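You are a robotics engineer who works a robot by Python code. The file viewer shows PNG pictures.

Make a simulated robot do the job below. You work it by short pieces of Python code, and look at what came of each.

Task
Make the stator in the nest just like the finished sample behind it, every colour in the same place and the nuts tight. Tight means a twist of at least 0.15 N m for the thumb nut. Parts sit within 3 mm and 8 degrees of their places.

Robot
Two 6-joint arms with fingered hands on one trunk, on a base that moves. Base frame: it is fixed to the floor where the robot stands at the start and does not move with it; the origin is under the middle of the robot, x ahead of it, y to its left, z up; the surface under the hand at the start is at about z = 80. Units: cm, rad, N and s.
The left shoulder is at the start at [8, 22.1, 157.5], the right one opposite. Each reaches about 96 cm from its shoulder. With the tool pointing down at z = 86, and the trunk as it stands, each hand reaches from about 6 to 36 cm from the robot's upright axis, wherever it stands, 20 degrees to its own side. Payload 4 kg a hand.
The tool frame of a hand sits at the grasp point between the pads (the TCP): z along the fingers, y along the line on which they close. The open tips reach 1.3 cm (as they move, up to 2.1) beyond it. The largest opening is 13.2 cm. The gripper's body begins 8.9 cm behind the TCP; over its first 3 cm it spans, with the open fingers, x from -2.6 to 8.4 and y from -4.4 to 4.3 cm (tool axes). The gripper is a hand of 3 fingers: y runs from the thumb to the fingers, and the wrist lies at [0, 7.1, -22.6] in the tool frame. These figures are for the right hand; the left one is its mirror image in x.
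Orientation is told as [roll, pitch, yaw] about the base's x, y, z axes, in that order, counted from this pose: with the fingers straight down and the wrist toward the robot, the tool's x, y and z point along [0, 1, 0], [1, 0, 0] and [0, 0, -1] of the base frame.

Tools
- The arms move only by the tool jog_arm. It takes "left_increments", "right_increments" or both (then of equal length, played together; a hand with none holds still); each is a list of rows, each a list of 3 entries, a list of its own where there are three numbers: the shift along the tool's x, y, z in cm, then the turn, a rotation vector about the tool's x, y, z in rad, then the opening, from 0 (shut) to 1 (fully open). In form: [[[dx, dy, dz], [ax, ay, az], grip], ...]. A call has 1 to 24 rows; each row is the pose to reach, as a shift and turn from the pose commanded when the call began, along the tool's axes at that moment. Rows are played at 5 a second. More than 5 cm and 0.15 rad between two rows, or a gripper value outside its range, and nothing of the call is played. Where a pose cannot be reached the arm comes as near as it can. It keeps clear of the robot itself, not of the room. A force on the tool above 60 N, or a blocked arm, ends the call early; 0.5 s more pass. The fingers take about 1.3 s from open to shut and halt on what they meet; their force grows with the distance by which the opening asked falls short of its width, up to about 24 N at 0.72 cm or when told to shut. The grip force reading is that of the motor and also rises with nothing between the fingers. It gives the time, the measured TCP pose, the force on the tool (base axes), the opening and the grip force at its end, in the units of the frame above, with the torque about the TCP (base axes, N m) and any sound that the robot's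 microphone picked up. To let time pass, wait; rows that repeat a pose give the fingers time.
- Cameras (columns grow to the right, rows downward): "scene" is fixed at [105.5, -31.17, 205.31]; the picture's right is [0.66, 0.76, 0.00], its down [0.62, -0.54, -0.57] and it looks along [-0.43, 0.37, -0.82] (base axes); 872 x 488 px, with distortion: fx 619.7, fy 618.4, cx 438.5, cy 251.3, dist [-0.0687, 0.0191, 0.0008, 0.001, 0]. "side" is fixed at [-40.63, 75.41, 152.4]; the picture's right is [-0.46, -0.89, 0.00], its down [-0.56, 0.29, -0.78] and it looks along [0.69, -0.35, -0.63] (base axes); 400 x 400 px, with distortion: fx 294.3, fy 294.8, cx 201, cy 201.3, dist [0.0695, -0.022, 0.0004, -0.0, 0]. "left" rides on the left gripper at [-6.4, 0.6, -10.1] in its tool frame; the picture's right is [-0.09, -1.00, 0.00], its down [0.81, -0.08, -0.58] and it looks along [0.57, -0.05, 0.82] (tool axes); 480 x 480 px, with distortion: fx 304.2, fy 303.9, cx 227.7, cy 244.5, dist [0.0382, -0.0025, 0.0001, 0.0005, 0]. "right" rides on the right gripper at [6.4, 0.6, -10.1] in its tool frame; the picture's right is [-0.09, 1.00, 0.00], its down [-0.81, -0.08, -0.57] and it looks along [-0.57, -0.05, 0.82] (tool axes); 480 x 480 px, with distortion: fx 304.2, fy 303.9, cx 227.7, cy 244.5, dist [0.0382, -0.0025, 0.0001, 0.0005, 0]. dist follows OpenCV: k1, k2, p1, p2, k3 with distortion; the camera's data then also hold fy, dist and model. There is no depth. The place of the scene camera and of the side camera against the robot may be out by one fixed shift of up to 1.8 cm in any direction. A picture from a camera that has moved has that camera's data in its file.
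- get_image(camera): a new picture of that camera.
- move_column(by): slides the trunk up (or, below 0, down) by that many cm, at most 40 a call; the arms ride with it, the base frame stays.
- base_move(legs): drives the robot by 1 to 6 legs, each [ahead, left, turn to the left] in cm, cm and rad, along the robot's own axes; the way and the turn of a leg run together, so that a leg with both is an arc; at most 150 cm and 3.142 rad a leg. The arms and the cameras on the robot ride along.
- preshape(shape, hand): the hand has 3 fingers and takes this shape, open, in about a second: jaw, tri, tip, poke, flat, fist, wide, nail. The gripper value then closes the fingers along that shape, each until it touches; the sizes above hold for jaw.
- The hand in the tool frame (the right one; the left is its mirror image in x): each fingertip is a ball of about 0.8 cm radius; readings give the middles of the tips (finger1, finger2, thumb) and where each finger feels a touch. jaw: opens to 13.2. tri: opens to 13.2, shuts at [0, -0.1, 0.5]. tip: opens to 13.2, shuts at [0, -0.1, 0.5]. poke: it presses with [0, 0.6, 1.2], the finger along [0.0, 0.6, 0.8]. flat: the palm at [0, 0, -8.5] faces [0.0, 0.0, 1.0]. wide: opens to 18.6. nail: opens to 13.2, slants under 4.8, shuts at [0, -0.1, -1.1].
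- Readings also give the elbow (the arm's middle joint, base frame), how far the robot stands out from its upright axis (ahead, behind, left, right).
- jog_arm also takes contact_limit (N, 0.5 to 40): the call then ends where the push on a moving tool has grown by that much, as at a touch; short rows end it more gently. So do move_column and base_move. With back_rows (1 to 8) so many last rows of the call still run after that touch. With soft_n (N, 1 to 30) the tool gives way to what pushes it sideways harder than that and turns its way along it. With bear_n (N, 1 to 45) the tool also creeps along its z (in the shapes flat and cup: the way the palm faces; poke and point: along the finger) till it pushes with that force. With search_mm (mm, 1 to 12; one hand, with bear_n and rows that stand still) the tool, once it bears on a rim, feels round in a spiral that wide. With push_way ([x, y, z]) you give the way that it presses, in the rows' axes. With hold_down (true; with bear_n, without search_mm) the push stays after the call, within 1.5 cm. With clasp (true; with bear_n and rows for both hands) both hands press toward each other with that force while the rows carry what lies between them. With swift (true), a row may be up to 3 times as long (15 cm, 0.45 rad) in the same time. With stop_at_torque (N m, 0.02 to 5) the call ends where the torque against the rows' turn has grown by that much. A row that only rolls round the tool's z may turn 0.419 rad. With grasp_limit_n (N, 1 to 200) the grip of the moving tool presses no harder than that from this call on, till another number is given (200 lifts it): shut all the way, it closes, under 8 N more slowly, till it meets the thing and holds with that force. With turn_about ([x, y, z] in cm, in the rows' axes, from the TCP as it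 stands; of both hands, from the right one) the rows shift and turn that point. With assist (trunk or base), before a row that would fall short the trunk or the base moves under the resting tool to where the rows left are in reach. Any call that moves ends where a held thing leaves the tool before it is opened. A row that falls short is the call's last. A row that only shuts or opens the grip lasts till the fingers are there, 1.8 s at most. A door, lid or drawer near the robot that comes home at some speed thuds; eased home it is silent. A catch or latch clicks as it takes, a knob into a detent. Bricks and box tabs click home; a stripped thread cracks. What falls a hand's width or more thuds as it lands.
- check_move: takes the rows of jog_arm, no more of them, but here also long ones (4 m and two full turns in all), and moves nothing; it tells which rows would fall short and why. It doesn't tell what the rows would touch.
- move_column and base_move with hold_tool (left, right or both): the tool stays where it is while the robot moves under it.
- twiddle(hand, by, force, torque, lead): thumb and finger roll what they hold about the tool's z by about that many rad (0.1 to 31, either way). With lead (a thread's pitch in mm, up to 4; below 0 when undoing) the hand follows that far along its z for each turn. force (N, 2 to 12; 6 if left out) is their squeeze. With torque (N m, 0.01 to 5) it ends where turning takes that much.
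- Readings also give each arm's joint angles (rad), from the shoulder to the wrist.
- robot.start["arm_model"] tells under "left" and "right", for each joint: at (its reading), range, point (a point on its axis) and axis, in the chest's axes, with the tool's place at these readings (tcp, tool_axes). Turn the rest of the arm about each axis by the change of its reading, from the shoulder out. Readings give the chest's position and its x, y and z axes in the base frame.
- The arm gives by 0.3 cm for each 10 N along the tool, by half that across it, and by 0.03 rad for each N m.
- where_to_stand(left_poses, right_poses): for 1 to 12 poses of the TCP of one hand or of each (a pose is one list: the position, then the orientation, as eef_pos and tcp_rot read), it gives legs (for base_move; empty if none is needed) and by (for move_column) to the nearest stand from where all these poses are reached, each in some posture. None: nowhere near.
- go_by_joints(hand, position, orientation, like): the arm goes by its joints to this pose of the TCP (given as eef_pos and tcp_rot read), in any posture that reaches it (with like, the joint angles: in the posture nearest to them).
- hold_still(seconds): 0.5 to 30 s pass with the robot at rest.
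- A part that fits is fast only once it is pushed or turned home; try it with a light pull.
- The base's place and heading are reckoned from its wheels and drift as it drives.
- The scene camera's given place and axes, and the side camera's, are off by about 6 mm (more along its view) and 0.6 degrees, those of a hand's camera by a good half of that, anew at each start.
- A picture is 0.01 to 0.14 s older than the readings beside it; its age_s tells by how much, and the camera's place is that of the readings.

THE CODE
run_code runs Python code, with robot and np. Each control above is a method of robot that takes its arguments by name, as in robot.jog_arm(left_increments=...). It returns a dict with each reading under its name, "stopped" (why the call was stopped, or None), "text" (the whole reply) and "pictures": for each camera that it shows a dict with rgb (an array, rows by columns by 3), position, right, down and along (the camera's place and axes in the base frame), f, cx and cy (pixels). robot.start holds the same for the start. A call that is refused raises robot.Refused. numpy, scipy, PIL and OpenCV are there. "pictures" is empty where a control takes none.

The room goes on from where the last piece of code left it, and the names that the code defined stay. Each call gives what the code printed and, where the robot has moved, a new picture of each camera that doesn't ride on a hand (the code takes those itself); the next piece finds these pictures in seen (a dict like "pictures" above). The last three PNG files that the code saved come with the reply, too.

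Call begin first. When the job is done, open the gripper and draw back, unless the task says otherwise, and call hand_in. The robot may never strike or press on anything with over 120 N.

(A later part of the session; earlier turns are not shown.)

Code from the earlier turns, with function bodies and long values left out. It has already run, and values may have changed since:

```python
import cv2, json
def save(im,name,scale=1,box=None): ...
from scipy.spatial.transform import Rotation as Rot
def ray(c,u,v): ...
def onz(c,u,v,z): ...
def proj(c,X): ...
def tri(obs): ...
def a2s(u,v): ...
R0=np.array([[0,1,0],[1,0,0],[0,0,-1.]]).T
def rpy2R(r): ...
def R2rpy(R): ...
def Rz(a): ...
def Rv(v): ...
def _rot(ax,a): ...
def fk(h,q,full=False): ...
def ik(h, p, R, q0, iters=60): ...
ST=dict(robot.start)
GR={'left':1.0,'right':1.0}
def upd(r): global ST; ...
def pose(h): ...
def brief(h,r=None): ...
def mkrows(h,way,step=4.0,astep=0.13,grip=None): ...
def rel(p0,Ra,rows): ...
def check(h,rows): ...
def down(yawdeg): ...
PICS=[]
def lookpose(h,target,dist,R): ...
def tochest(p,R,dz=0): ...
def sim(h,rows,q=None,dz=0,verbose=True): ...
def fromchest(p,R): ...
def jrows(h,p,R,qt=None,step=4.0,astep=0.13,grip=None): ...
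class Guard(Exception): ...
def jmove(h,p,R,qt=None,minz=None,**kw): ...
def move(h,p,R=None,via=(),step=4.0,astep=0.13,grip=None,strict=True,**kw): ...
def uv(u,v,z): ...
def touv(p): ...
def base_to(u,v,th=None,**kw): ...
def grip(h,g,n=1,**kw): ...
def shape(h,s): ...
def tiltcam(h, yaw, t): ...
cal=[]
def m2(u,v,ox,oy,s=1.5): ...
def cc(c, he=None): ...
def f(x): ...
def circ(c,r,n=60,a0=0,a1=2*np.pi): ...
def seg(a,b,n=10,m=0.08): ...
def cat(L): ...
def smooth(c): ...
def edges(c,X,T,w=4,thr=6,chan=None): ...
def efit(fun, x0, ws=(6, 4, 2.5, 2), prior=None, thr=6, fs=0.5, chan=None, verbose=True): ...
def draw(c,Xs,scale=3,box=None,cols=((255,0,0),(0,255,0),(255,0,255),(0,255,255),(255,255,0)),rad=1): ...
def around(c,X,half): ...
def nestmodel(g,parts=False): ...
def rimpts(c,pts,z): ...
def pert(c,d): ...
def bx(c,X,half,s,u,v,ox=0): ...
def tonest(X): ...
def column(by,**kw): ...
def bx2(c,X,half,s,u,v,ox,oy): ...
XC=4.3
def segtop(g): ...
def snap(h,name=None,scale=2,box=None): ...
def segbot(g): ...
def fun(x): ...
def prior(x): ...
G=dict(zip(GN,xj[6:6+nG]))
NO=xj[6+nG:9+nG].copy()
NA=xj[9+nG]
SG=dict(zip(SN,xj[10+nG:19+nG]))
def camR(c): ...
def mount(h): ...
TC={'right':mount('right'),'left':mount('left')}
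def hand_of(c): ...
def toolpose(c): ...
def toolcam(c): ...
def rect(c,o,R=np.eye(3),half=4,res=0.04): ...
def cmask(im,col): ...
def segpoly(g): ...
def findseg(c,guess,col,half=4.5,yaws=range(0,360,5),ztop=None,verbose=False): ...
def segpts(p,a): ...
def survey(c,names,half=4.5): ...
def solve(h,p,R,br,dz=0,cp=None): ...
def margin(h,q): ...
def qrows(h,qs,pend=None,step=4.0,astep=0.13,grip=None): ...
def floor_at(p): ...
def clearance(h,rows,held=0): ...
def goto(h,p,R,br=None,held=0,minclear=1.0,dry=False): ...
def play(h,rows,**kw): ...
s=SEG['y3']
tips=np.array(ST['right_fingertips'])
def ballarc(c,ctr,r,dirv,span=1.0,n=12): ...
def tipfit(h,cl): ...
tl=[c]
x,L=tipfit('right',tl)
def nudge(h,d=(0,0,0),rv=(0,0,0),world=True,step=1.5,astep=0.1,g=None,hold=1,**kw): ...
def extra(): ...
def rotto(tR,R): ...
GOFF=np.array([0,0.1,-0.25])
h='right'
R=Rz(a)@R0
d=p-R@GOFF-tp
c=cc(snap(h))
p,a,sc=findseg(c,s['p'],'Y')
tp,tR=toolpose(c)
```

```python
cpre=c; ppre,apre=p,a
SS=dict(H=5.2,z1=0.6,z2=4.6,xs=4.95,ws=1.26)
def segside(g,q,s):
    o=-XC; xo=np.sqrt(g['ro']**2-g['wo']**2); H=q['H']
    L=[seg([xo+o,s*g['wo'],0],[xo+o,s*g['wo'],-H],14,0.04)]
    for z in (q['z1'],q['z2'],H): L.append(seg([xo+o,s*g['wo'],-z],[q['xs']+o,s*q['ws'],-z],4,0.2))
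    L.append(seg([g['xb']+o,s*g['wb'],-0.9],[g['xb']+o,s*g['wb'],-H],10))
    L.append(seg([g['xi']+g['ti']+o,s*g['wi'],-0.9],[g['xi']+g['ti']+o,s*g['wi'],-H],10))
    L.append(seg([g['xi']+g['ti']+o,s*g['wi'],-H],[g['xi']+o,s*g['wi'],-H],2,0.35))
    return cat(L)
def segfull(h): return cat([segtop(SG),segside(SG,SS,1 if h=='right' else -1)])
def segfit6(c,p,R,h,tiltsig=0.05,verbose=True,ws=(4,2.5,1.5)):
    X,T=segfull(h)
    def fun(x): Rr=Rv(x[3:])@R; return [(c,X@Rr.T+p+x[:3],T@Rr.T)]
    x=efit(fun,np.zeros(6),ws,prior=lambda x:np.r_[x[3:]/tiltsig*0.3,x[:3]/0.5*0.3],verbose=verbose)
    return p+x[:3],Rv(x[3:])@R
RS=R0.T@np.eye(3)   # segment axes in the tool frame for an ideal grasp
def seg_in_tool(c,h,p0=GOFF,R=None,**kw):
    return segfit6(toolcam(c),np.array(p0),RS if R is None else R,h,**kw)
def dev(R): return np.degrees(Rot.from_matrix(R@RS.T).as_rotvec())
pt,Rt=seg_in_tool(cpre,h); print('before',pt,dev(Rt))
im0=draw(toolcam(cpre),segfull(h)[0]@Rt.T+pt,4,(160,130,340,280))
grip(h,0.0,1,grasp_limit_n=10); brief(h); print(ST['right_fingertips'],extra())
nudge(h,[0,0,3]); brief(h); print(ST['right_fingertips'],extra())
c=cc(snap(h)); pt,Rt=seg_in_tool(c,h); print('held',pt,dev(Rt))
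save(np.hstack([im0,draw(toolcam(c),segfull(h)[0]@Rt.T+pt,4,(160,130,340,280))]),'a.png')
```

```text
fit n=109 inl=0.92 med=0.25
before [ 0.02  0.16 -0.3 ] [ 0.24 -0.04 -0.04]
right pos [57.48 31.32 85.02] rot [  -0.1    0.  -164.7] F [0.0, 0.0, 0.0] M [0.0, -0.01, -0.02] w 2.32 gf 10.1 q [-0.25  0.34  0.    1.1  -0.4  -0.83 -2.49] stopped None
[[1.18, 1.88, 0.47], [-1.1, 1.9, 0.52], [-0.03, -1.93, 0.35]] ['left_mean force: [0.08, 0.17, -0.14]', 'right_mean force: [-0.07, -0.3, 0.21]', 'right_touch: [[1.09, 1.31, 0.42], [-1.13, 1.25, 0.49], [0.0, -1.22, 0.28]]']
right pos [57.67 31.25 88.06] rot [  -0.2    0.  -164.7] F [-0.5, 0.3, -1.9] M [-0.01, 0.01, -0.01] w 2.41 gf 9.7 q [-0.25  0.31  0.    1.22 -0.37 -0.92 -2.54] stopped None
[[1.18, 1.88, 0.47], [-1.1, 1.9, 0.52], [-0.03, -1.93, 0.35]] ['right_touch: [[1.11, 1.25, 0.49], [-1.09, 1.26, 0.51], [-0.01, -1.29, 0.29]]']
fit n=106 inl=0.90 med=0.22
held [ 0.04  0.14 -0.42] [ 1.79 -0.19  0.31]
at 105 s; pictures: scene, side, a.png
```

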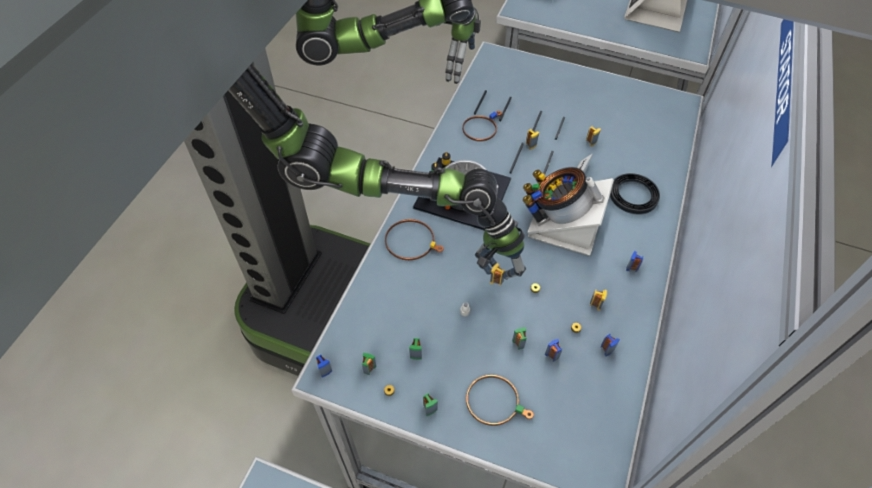

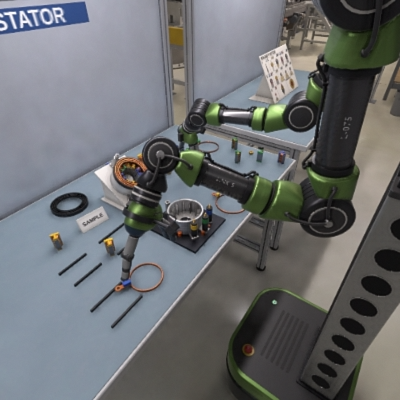

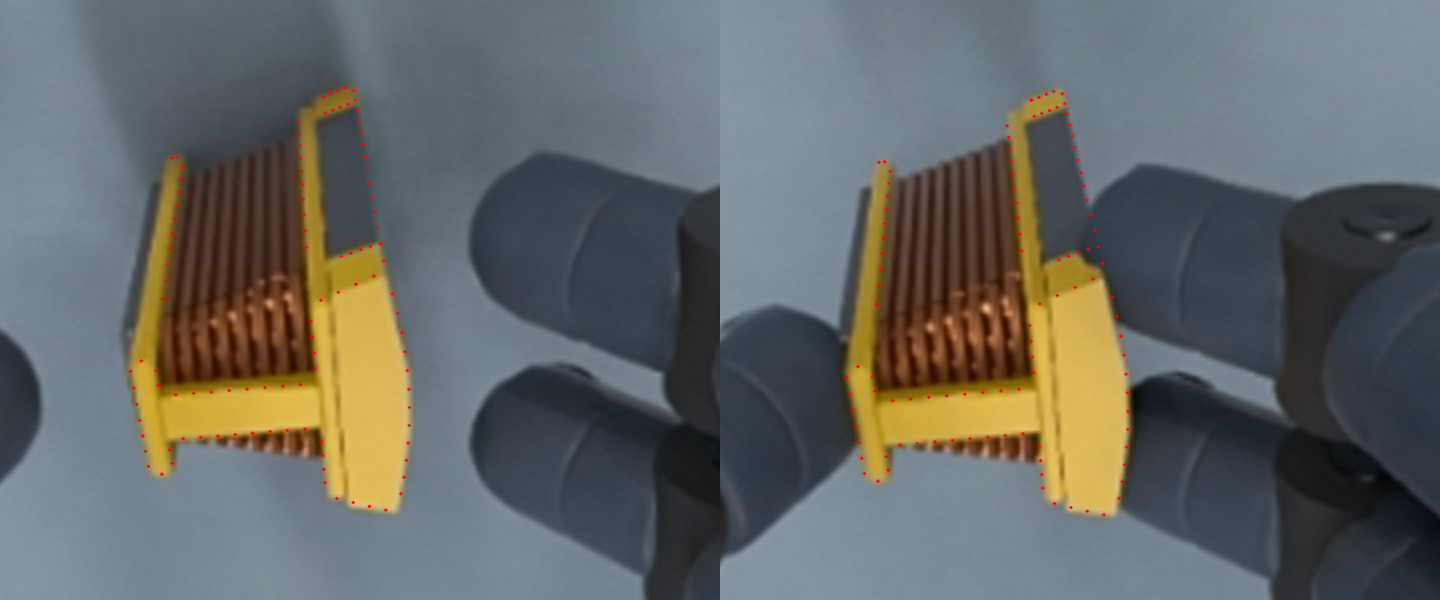

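```python
def nestfit(c,o=None,a=None,ws=(6,3,2,1.5),verbose=True,mask=None,use=None):
    o=NO if o is None else o; a=NA if a is None else a
    L=nestmodel(G,True); idx=[i for i in range(8) if use is None or i in use]
    X,T=cat([L[i] for i in idx]); Xp,Tp=cat(L[8:])
    def fun(x):
        Rn=Rv([x[4],x[5],0])@Rz(a+x[3]); A=np.vstack([X,Xp+[x[6],x[7],0]])@Rn.T+o+x[:3]; B=np.vstack([T,Tp])@Rn.T
        return [(c,A,B,ok)]
    ok=np.ones(len(X)+len(Xp),bool)
    if mask is not None:
        pp=np.round(proj(c,fun(np.zeros(8))[0][1])).astype(int).clip(0,479); ok=~mask[pp[:,1],pp[:,0]]
    x=efit(fun,np.zeros(8),ws,prior=lambda x:np.r_[x[:3]/1.0,x[3]/0.01,x[4:6]/0.002,x[6:8]/0.03]*0.4,verbose=verbose)
    return o+x[:3],Rv([x[4],x[5],0])@Rz(a+x[3]),fun(x)[0][1][ok]
def handmask(c,h,extra=None):
    # pixels taken by fingers (and a held thing), from a simple capsule model
    t=toolcam(c); m=np.zeros((480,480),np.uint8)
    for tp in c['tips']:
        sg=np.sign(tp[1]); pts=[tp,tp+[0,sg*1.7,-1.6],tp+[0,sg*2.8,-4.5],np.array([tp[0],sg*max(4.2,abs(tp[1])*0.6+2.5),-8.0])]
        for A,B in zip(pts[:-1],pts[1:]):
            for s_ in np.linspace(0,1,8):
                q=A+(B-A)*s_; dep=(q-t['position'])@t['along']
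                if dep>2: cv2.circle(m,tuple(int(v) for v in np.clip(proj(t,q)[0],-2000,2000)),int(304*(1.05 if A is tp else 1.3)/dep),1,-1)
    if extra is not None:
        cv2.fillConvexPoly(m,cv2.convexHull(proj(t,extra).astype(np.int32)),1)
    return cv2.dilate(m,np.ones((7,7),np.uint8))>0
def slotang(k): return np.radians(180-30*k)
def align_err(h,k,zb,dr=0.05,show=None,verbose=True):
    # move needed (world) so that the held segment stands upright in slot k with its bottom zb above the rim
    global NO,NA,HP,HR
    c=cc(snap(h)); HP,HR=seg_in_tool(c,h,HP,HR,verbose=False); tp,tR=toolpose(c)
    Xs=segfull(h)[0]@HR.T+HP
    o,Rn,Xn=nestfit(c,mask=handmask(c,h,Xs),verbose=verbose)
    Rs=Rn@Rz(slotang(k)); bot_t=HP+HR@[0.8,0,-5.2]; bot=o+Rs@[XC+dr+0.8,0,zb]
    Rtool=Rs@HR.T; d=bot-Rtool@bot_t-tp; rv=rotto(tR,Rtool)
    eb=Rs.T@(tp+tR@bot_t-o)-[XC+0.8,0,0]
    if verbose: print('nest',o,round(np.degrees(np.arctan2(Rn[1,0],Rn[0,0])),2),'held',HP,dev(HR),'| bottom(rad,tan,z)',eb,'rot err',np.degrees(Rs.T@rv))
    NO=o; 
    if show: save(draw(c,[Xn,Xs@tR.T+tp],2.5,(40,0,440,400),rad=0.9),show)
    return d,rv,eb,Rs
HP,HR=pt,Rt
def slotpose(k,zb,dr=0.05):
    Rs=Rz(NA+slotang(k)); Rtool=Rs@HR.T
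    return NO+Rs@[XC+dr,0,zb+5.2]-Rtool@HP,Rtool
k=2
p,R=slotpose(k,4.0); print(p)
nudge(h,[0,0,8],step=3)
goto(h,p,R,held=5); brief(h)
p,R=slotpose(k,1.0); move(h,p,R); upd(robot.hold_still(seconds=0.5))
d,rv,eb,Rs=align_err(h,k,0.5,show='a.png'); print(d)
```

```text
[27.38 47.52 95.52]
Traceback (most recent call last):
  File "code35", line 47, in <module>
    goto(h,p,R,held=5); brief(h)
    ~~~~^^^^^^^^^^^^^^
  File "code30", line 60, in goto
    if cl<minclear: raise Guard('clearance %.1f'%cl)
                    ^^^^^^^^^^^^^^^^^^^^^^^^^^^^^^^^
Guard: clearance 1.0
at 106 s; pictures: scene, side
```

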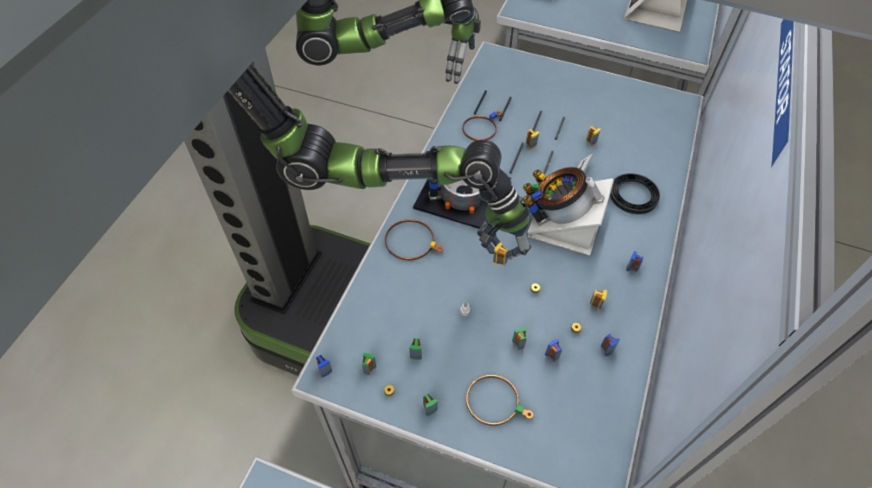

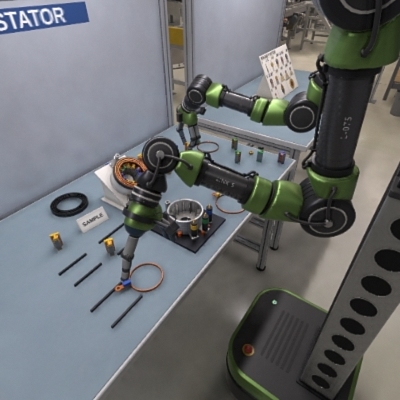

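```python
p,R=slotpose(k,5.0)
goto(h,p,R,held=5); brief(h)
p,R=slotpose(k,1.0); move(h,p,R); upd(robot.hold_still(seconds=0.5))
d,rv,eb,Rs=align_err(h,k,0.5,show='a.png'); print(d)
```

```text
right pos [27.43 47.66 96.22] rot [  0.3  -1.6 149.1] F [-0.5, -0.4, -1.3] M [-0.02, 0.02, 0.03] w 2.41 gf 10.1 q [-0.94  0.48  0.    1.21 -0.65 -1.91 -1.33] stopped None
fit n=205 inl=0.80 med=0.33
nest [30.98 45.17 86.8 ] 28.66 held [-0.01  0.14 -0.35] [ 1.84  0.08 -0.1 ] | bottom(rad,tan,z) [ 0.27 -0.13  0.97] rot err [-0.64  0.3  -0.66]
[ 0.07 -0.28 -0.47]
at 110 s; pictures: scene, side, a.png
```

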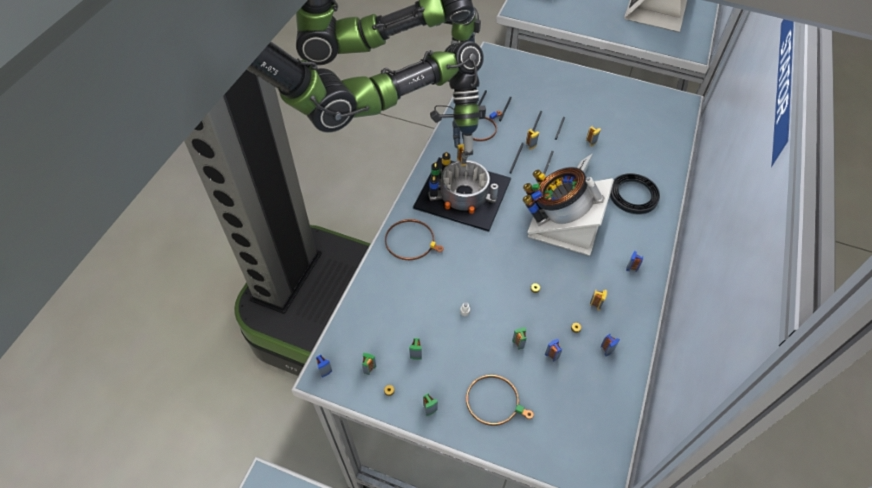

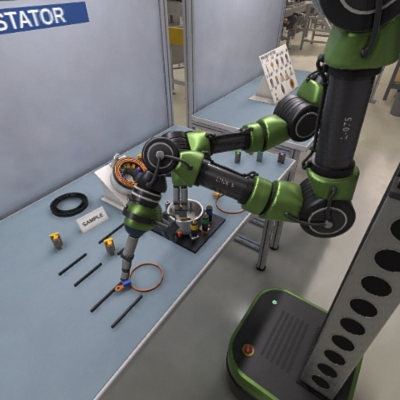

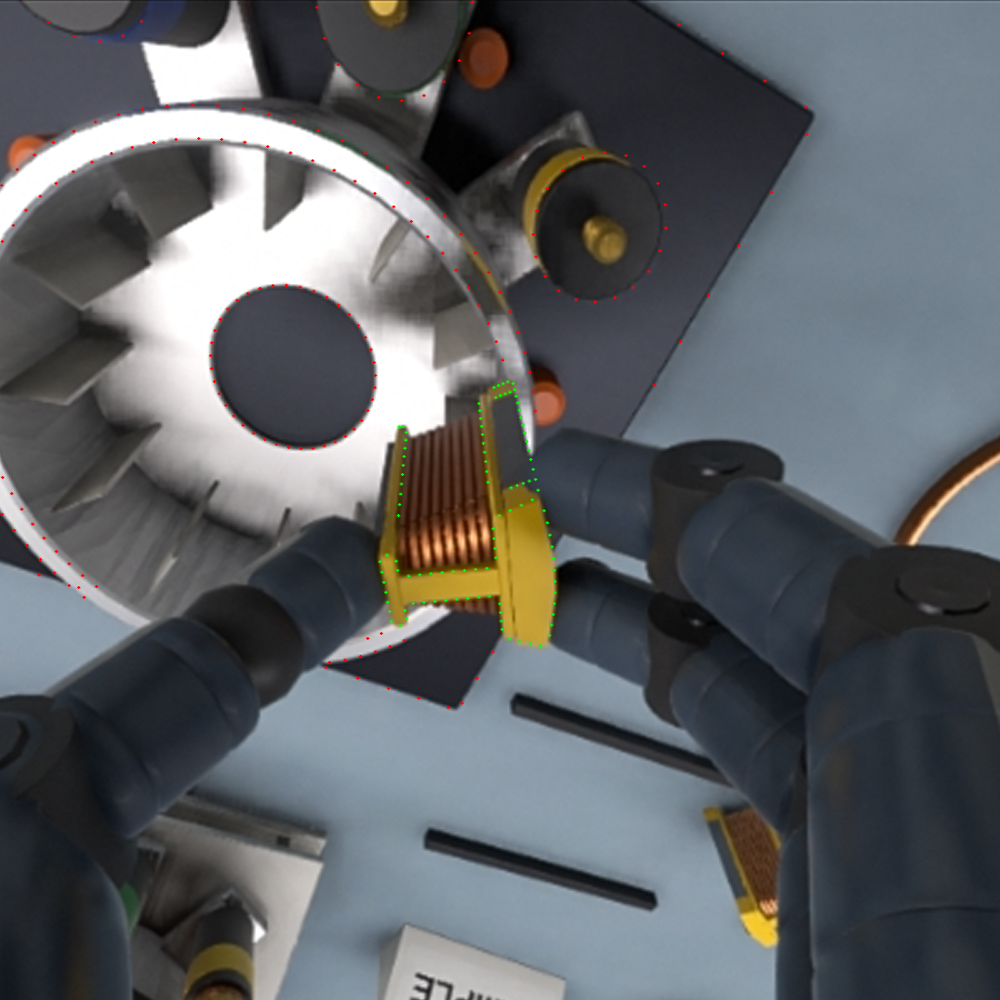

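```python
G['pz']=1.2; G['pr']=1.1
nudge(h,d,rv); d,rv,eb,Rs=align_err(h,k,0.2,dr=0.0)
nudge(h,d,rv); d,rv,eb,Rs=align_err(h,k,-0.3,dr=0.0)
nudge(h,d,rv,step=0.25,contact_limit=3); d,rv,eb,Rs=align_err(h,k,-0.3,dr=0.03,show='a.png'); brief(h)
```

```text
fit n=220 inl=0.76 med=0.34
nest [31.05 45.09 86.75] 28.82 held [ 0.    0.14 -0.37] [ 1.86  0.09 -0.05] | bottom(rad,tan,z) [0.07 0.03 0.44] rot err [ 0.22 -0.31  0.04]
fit n=212 inl=0.75 med=0.37
nest [31.07 45.2  86.87] 28.78 held [ 0.    0.14 -0.37] [ 1.89  0.06 -0.14] | bottom(rad,tan,z) [-0.06 -0.12  0.2 ] rot err [ 0.24 -0.07  0.02]
fit n=220 inl=0.72 med=0.34
nest [31.11 45.28 86.75] 28.77 held [-0.01  0.01 -0.36] [-0.57  0.82 -0.04] | bottom(rad,tan,z) [ 0.09  0.27 -0.16] rot err [-1.09  2.66  0.06]
right pos [27.35 46.98 91.46] rot [  0.3  -1.9 148.7] F [-0.2, -0.6, -2.3] M [0.0, -0.01, 0.02] w 2.39 gf 10.2 q [-0.94  0.47  0.    1.1  -0.62 -1.81 -1.24] stopped None
at 113 s; pictures: scene, side, a.png
```

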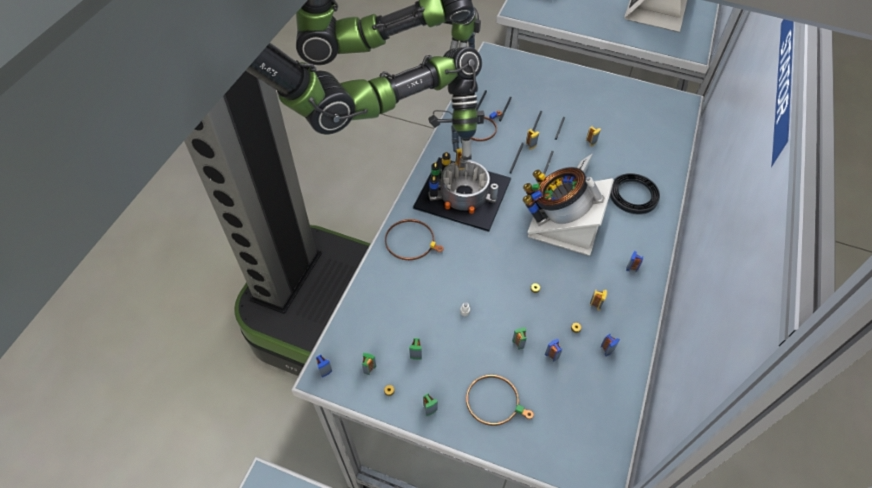

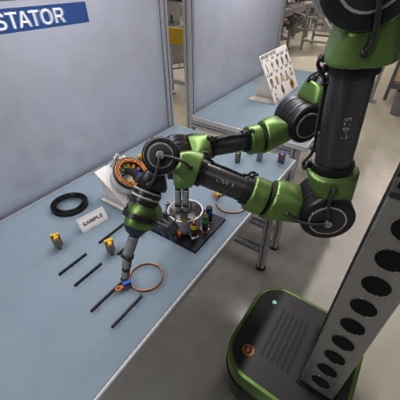

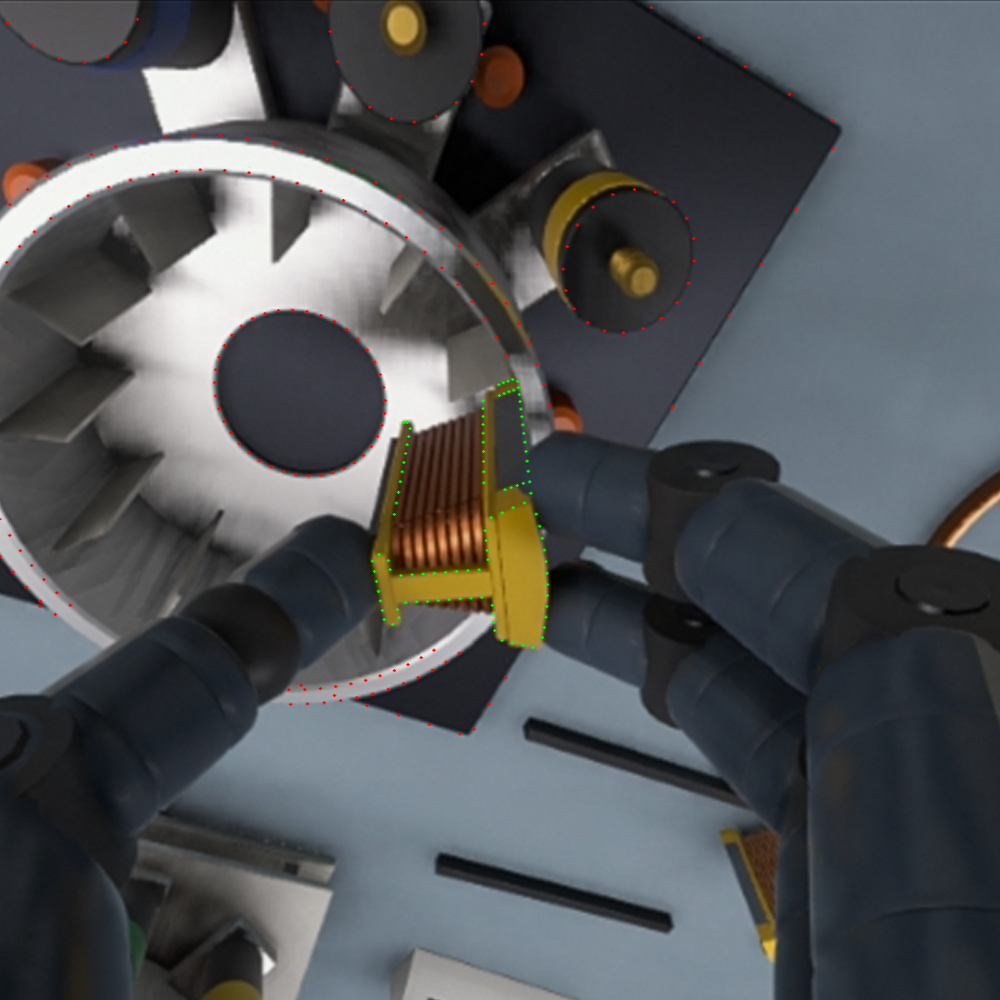

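```python
def meanF(h,t=1.0):
    r=upd(robot.hold_still(seconds=t)); return np.array(r.get(h+'_mean force',r[h+'_wrist_force']))
print(meanF(h)); print(ST['right_fingertips'],extra())
def obs():
    d,rv,eb,Rs=align_err(h,k,0,verbose=False); print('bottom',eb,'rot',np.degrees(Rs.T@rv),'held',HP,dev(HR),'tcp',np.array(ST[h+'_eef_pos'])); return Rs
Rs=obs()
nudge(h,[0,0,1.0]); print('up 1',meanF(h)); obs(); obs()
for dd in ([0,-0.1,0],[0,-0.1,0],[0,0.1,0],[0,0,0],[-0.1,0,0],[0.1,0,0],[0,0,-0.3]):
    nudge(h,Rs@dd); print(dd,end=' '); obs()
```

```text
[ 0.19  0.04 -1.57]
[[1.23, 1.79, 0.53], [-1.17, 1.77, 0.48], [0.05, -2.04, 0.41]] ['left_mean force: [-0.06, 0.02, 0.16]', 'right_mean force: [0.19, 0.04, -1.57]', 'right_touch: [[1.03, 1.2, 0.5], [-1.13, 1.31, 0.55], [-0.01, -1.38, 0.39]]']
bottom [ 0.13  0.17 -0.21] rot [-0.07  2.93 -0.48] held [-0.03  0.03 -0.3 ] [-0.85 -0.18 -0.6 ] tcp [27.35 46.98 91.47]
up 1 [ 0.06  0.08 -1.61]
bottom [0.15 0.12 0.74] rot [-0.16  1.9   0.26] held [ 0.    0.04 -0.35] [ 0.09 -0.14  0.11] tcp [27.35 47.07 92.47]
bottom [0.15 0.12 0.74] rot [-0.19  1.9   0.26] held [ 0.    0.04 -0.35] [ 0.09 -0.11  0.11] tcp [27.35 47.07 92.47]
[0, -0.1, 0] bottom [0.07 0.02 0.74] rot [-0.28  1.81  0.23] held [ 0.02  0.04 -0.37] [ 0.2  -0.03  0.07] tcp [27.55 47.12 92.48]
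[0, -0.1, 0] bottom [-0.01 -0.13  0.68] rot [-0.12  1.89  0.39] held [ 0.01  0.04 -0.36] [ 0.13 -0.2   0.18] tcp [27.57 47.31 92.38]
[0, 0.1, 0] bottom [ 0.03 -0.09  0.7 ] rot [0.07 1.69 0.54] held [ 0.03  0.04 -0.39] [ 0.31 -0.35  0.35] tcp [27.54 47.17 92.28]
[0, 0, 0] bottom [ 0.04 -0.08  0.66] rot [-0.01  1.78  0.36] held [ 0.01  0.04 -0.36] [ 0.26 -0.25  0.23] tcp [27.52 47.16 92.27]
[-0.1, 0, 0] bottom [-0.11  0.01  0.7 ] rot [-0.35  1.81 -0.06] held [-0.    0.06 -0.34] [ 0.28  0.12 -0.2 ] tcp [27.6  46.99 92.37]
[0.1, 0, 0] bottom [ 0.03 -0.03  0.67] rot [-0.4   1.47  0.12] held [ 0.01  0.06 -0.36] [ 0.53  0.11 -0.05] tcp [27.57 47.13 92.38]
[0, 0, -0.3] bottom [ 0.   -0.05  0.44] rot [-0.36  1.51  0.08] held [ 0.01  0.06 -0.35] [ 0.51  0.07 -0.05] tcp [27.52 47.14 92.09]
at 119 s; pictures: scene, side
```

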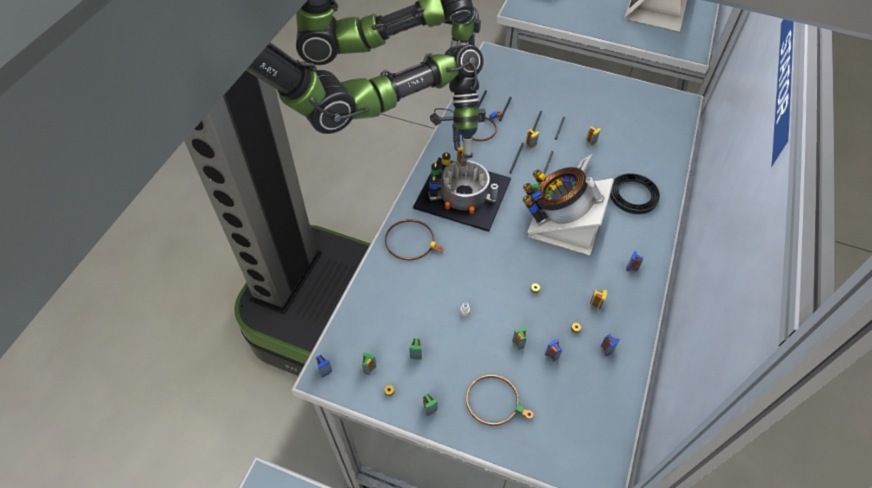

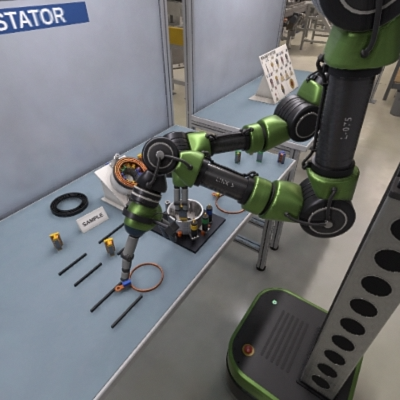

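```python
c=cc(PICS[-1]); o,Rn,_=nestfit(c,mask=handmask(c,h,segfull(h)[0]@HR.T+HP))
fits=[(c,o,Rn)]+[(cc(c_),*nestfit(cc(c_))[:2]) for c_ in cal]
def fins(x):
    ri,z1,z2,a0=x; L=[]
    for j in range(12):
        Rr=Rz(np.radians(15+30*j)+a0)
        L+=[seg(Rr@[5.6,0,z1],Rr@[ri,0,z2],6,0.12),seg(Rr@[ri,0,z2],Rr@[ri,0,-5.3],8)]
    return cat(L)
def fun(x):
    X,T=fins(x); return [(c_,X@Rn_.T+o_,T@Rn_.T) for c_,o_,Rn_ in fits]
x=efit(fun,[4.2,-0.6,-0.8,0],(4,3,2),thr=4); print(x,np.degrees(x[3]))
L=fun(x)
save(np.hstack([draw(L[0][0],L[0][1],3.5,(20,40,250,270),rad=.8),draw(L[1][0],L[1][1],3.5,(100,100,330,330),rad=.8)]),'a.png')
```

```text
fit n=221 inl=0.73 med=0.35
fit n=369 inl=0.79 med=0.36
fit n=368 inl=0.93 med=0.19
fit n=371 inl=0.85 med=0.16
fit n=368 inl=0.84 med=0.17
fit n=370 inl=0.86 med=0.18
fit n=958 inl=0.64 med=0.49
[ 4.21 -0.53 -0.54  0.  ] 0.03748321881215684
at 119 s; pictures: a.png
```

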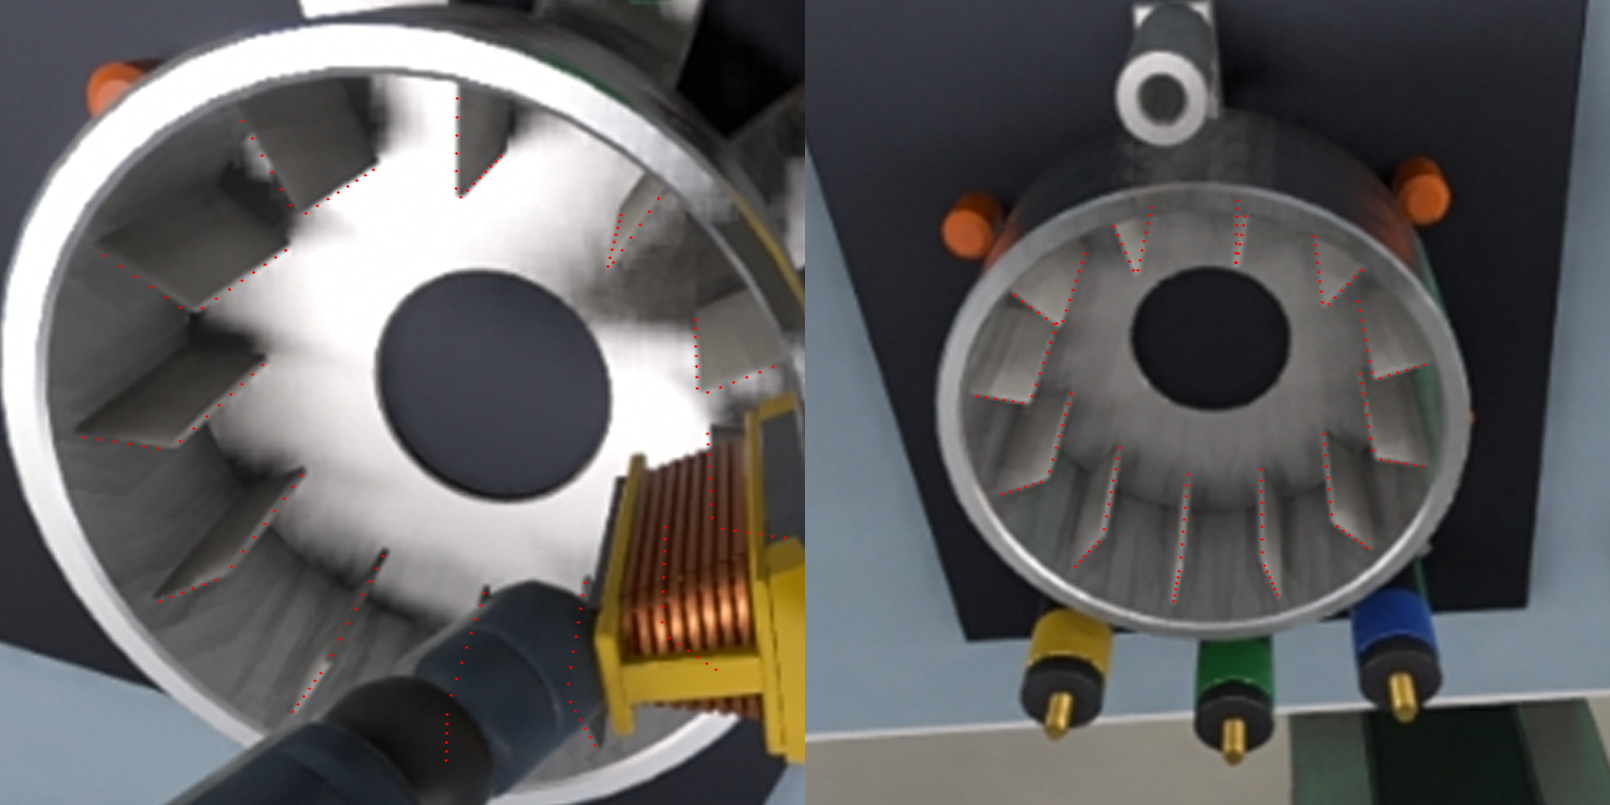

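```python
d,rv,eb,Rs=align_err(h,k,0.3,dr=-0.15); nudge(h,d,rv)
d,rv,eb,Rs=align_err(h,k,-0.28,dr=-0.15); nudge(h,d,rv,step=0.3)
d,rv,eb,Rs=align_err(h,k,-0.28,dr=0.1); nudge(h,d,step=0.3); print(meanF(h))
d,rv,eb,Rs=align_err(h,k,-0.28,dr=0.1)
if abs(eb[1])>0.03: nudge(h,Rs@[0,-eb[1],0]); d,rv,eb,Rs=align_err(h,k,-0.28,dr=0.1)
r=nudge(h,[0,0,-0.7],step=0.1,contact_limit=2.5); print(meanF(h),ST['right_moment'])
d,rv,eb,Rs=align_err(h,k,-1,dr=0.05,show='a.png')
```

```text
fit n=221 inl=0.73 med=0.36
nest [30.99 45.18 86.77] 28.73 held [ 0.01  0.06 -0.35] [ 0.5   0.09 -0.08] | bottom(rad,tan,z) [ 0.   -0.06  0.43] rot err [-0.39  1.52  0.05]
fit n=223 inl=0.77 med=0.31
nest [31.03 45.17 86.72] 28.71 held [-0.01  0.06 -0.33] [ 0.29  0.21 -0.21] | bottom(rad,tan,z) [-0.1   0.02  0.34] rot err [ 0.14  0.08 -0.08]
fit n=223 inl=0.75 med=0.33
nest [30.96 45.15 86.93] 28.66 held [ 0.    0.06 -0.34] [ 0.22  0.11 -0.14] | bottom(rad,tan,z) [-0.21 -0.01 -0.34] rot err [ 0.25  0.19 -0.  ]
[ 0.43 -0.13 -1.64]
fit n=224 inl=0.75 med=0.35
nest [30.97 45.22 86.83] 28.75 held [-0.01  0.06 -0.32] [ 0.32  0.57 -0.54] | bottom(rad,tan,z) [ 0.09  0.01 -0.33] rot err [-0.18  0.1  -0.46]
[ 1.05 -0.57 -1.44] [-0.03, 0.0, 0.0]
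fit n=211 inl=0.72 med=0.33
nest [30.96 45.08 86.9 ] 28.75 held [-0.02  0.06 -0.31] [-0.17  0.43 -1.02] | bottom(rad,tan,z) [ 0.19 -0.04 -0.97] rot err [-0.06  0.46 -0.91]
at 125 s; pictures: scene, side, a.png
```

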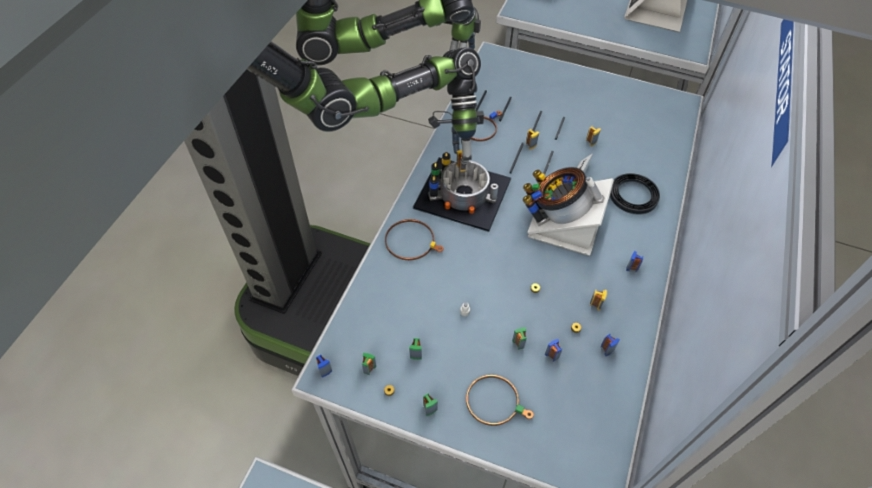

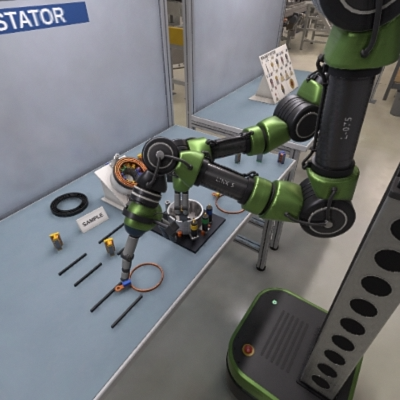

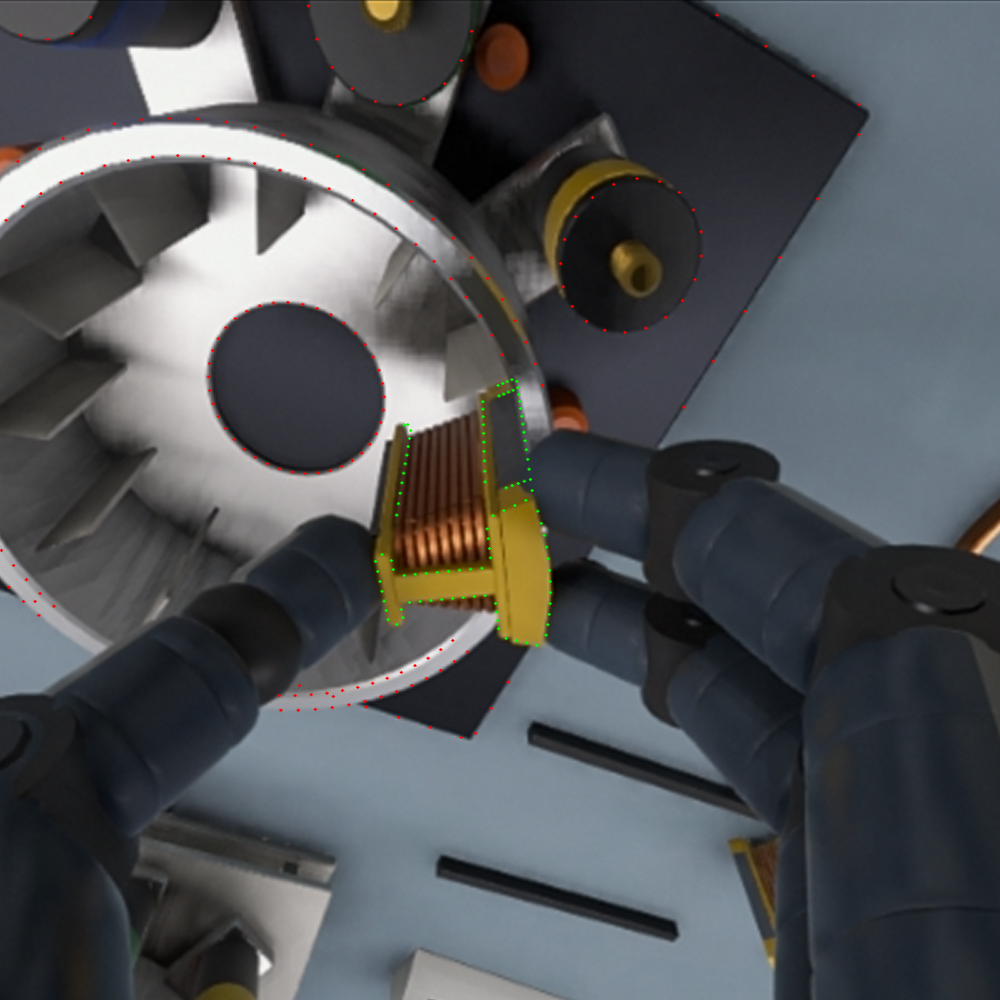

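```python
r=nudge(h,Rs@[-0.08,0,-2.4],step=0.3,contact_limit=4); print(meanF(h),ST['right_moment'])
d,rv,eb,Rs=align_err(h,k,-3.4,dr=0.05,show='a.png')
if eb[2]<-3.1:
    grip(h,0.27,2); print(ST['right_grip_width'],extra())
    nudge(h,[0,0,3],contact_limit=4); c=snap(h,'b.png',2)
```

```text
[-0.04  1.59 -1.24] [0.02, 0.06, -0.03]
fit n=179 inl=0.70 med=0.35
nest [30.99 45.24 86.98] 28.82 held [-0.04  0.12 -0.3 ] [-0.08 -1.03 -0.69] | bottom(rad,tan,z) [ 0.12 -0.11 -3.47] rot err [ 1.43  0.48 -0.47]
3.61 ['left_mean force: [-0.16, 0.02, 0.1]', 'right_mean force: [-0.19, 0.62, -0.27]']
at 132 s; pictures: scene, side, a.png, b.png
```

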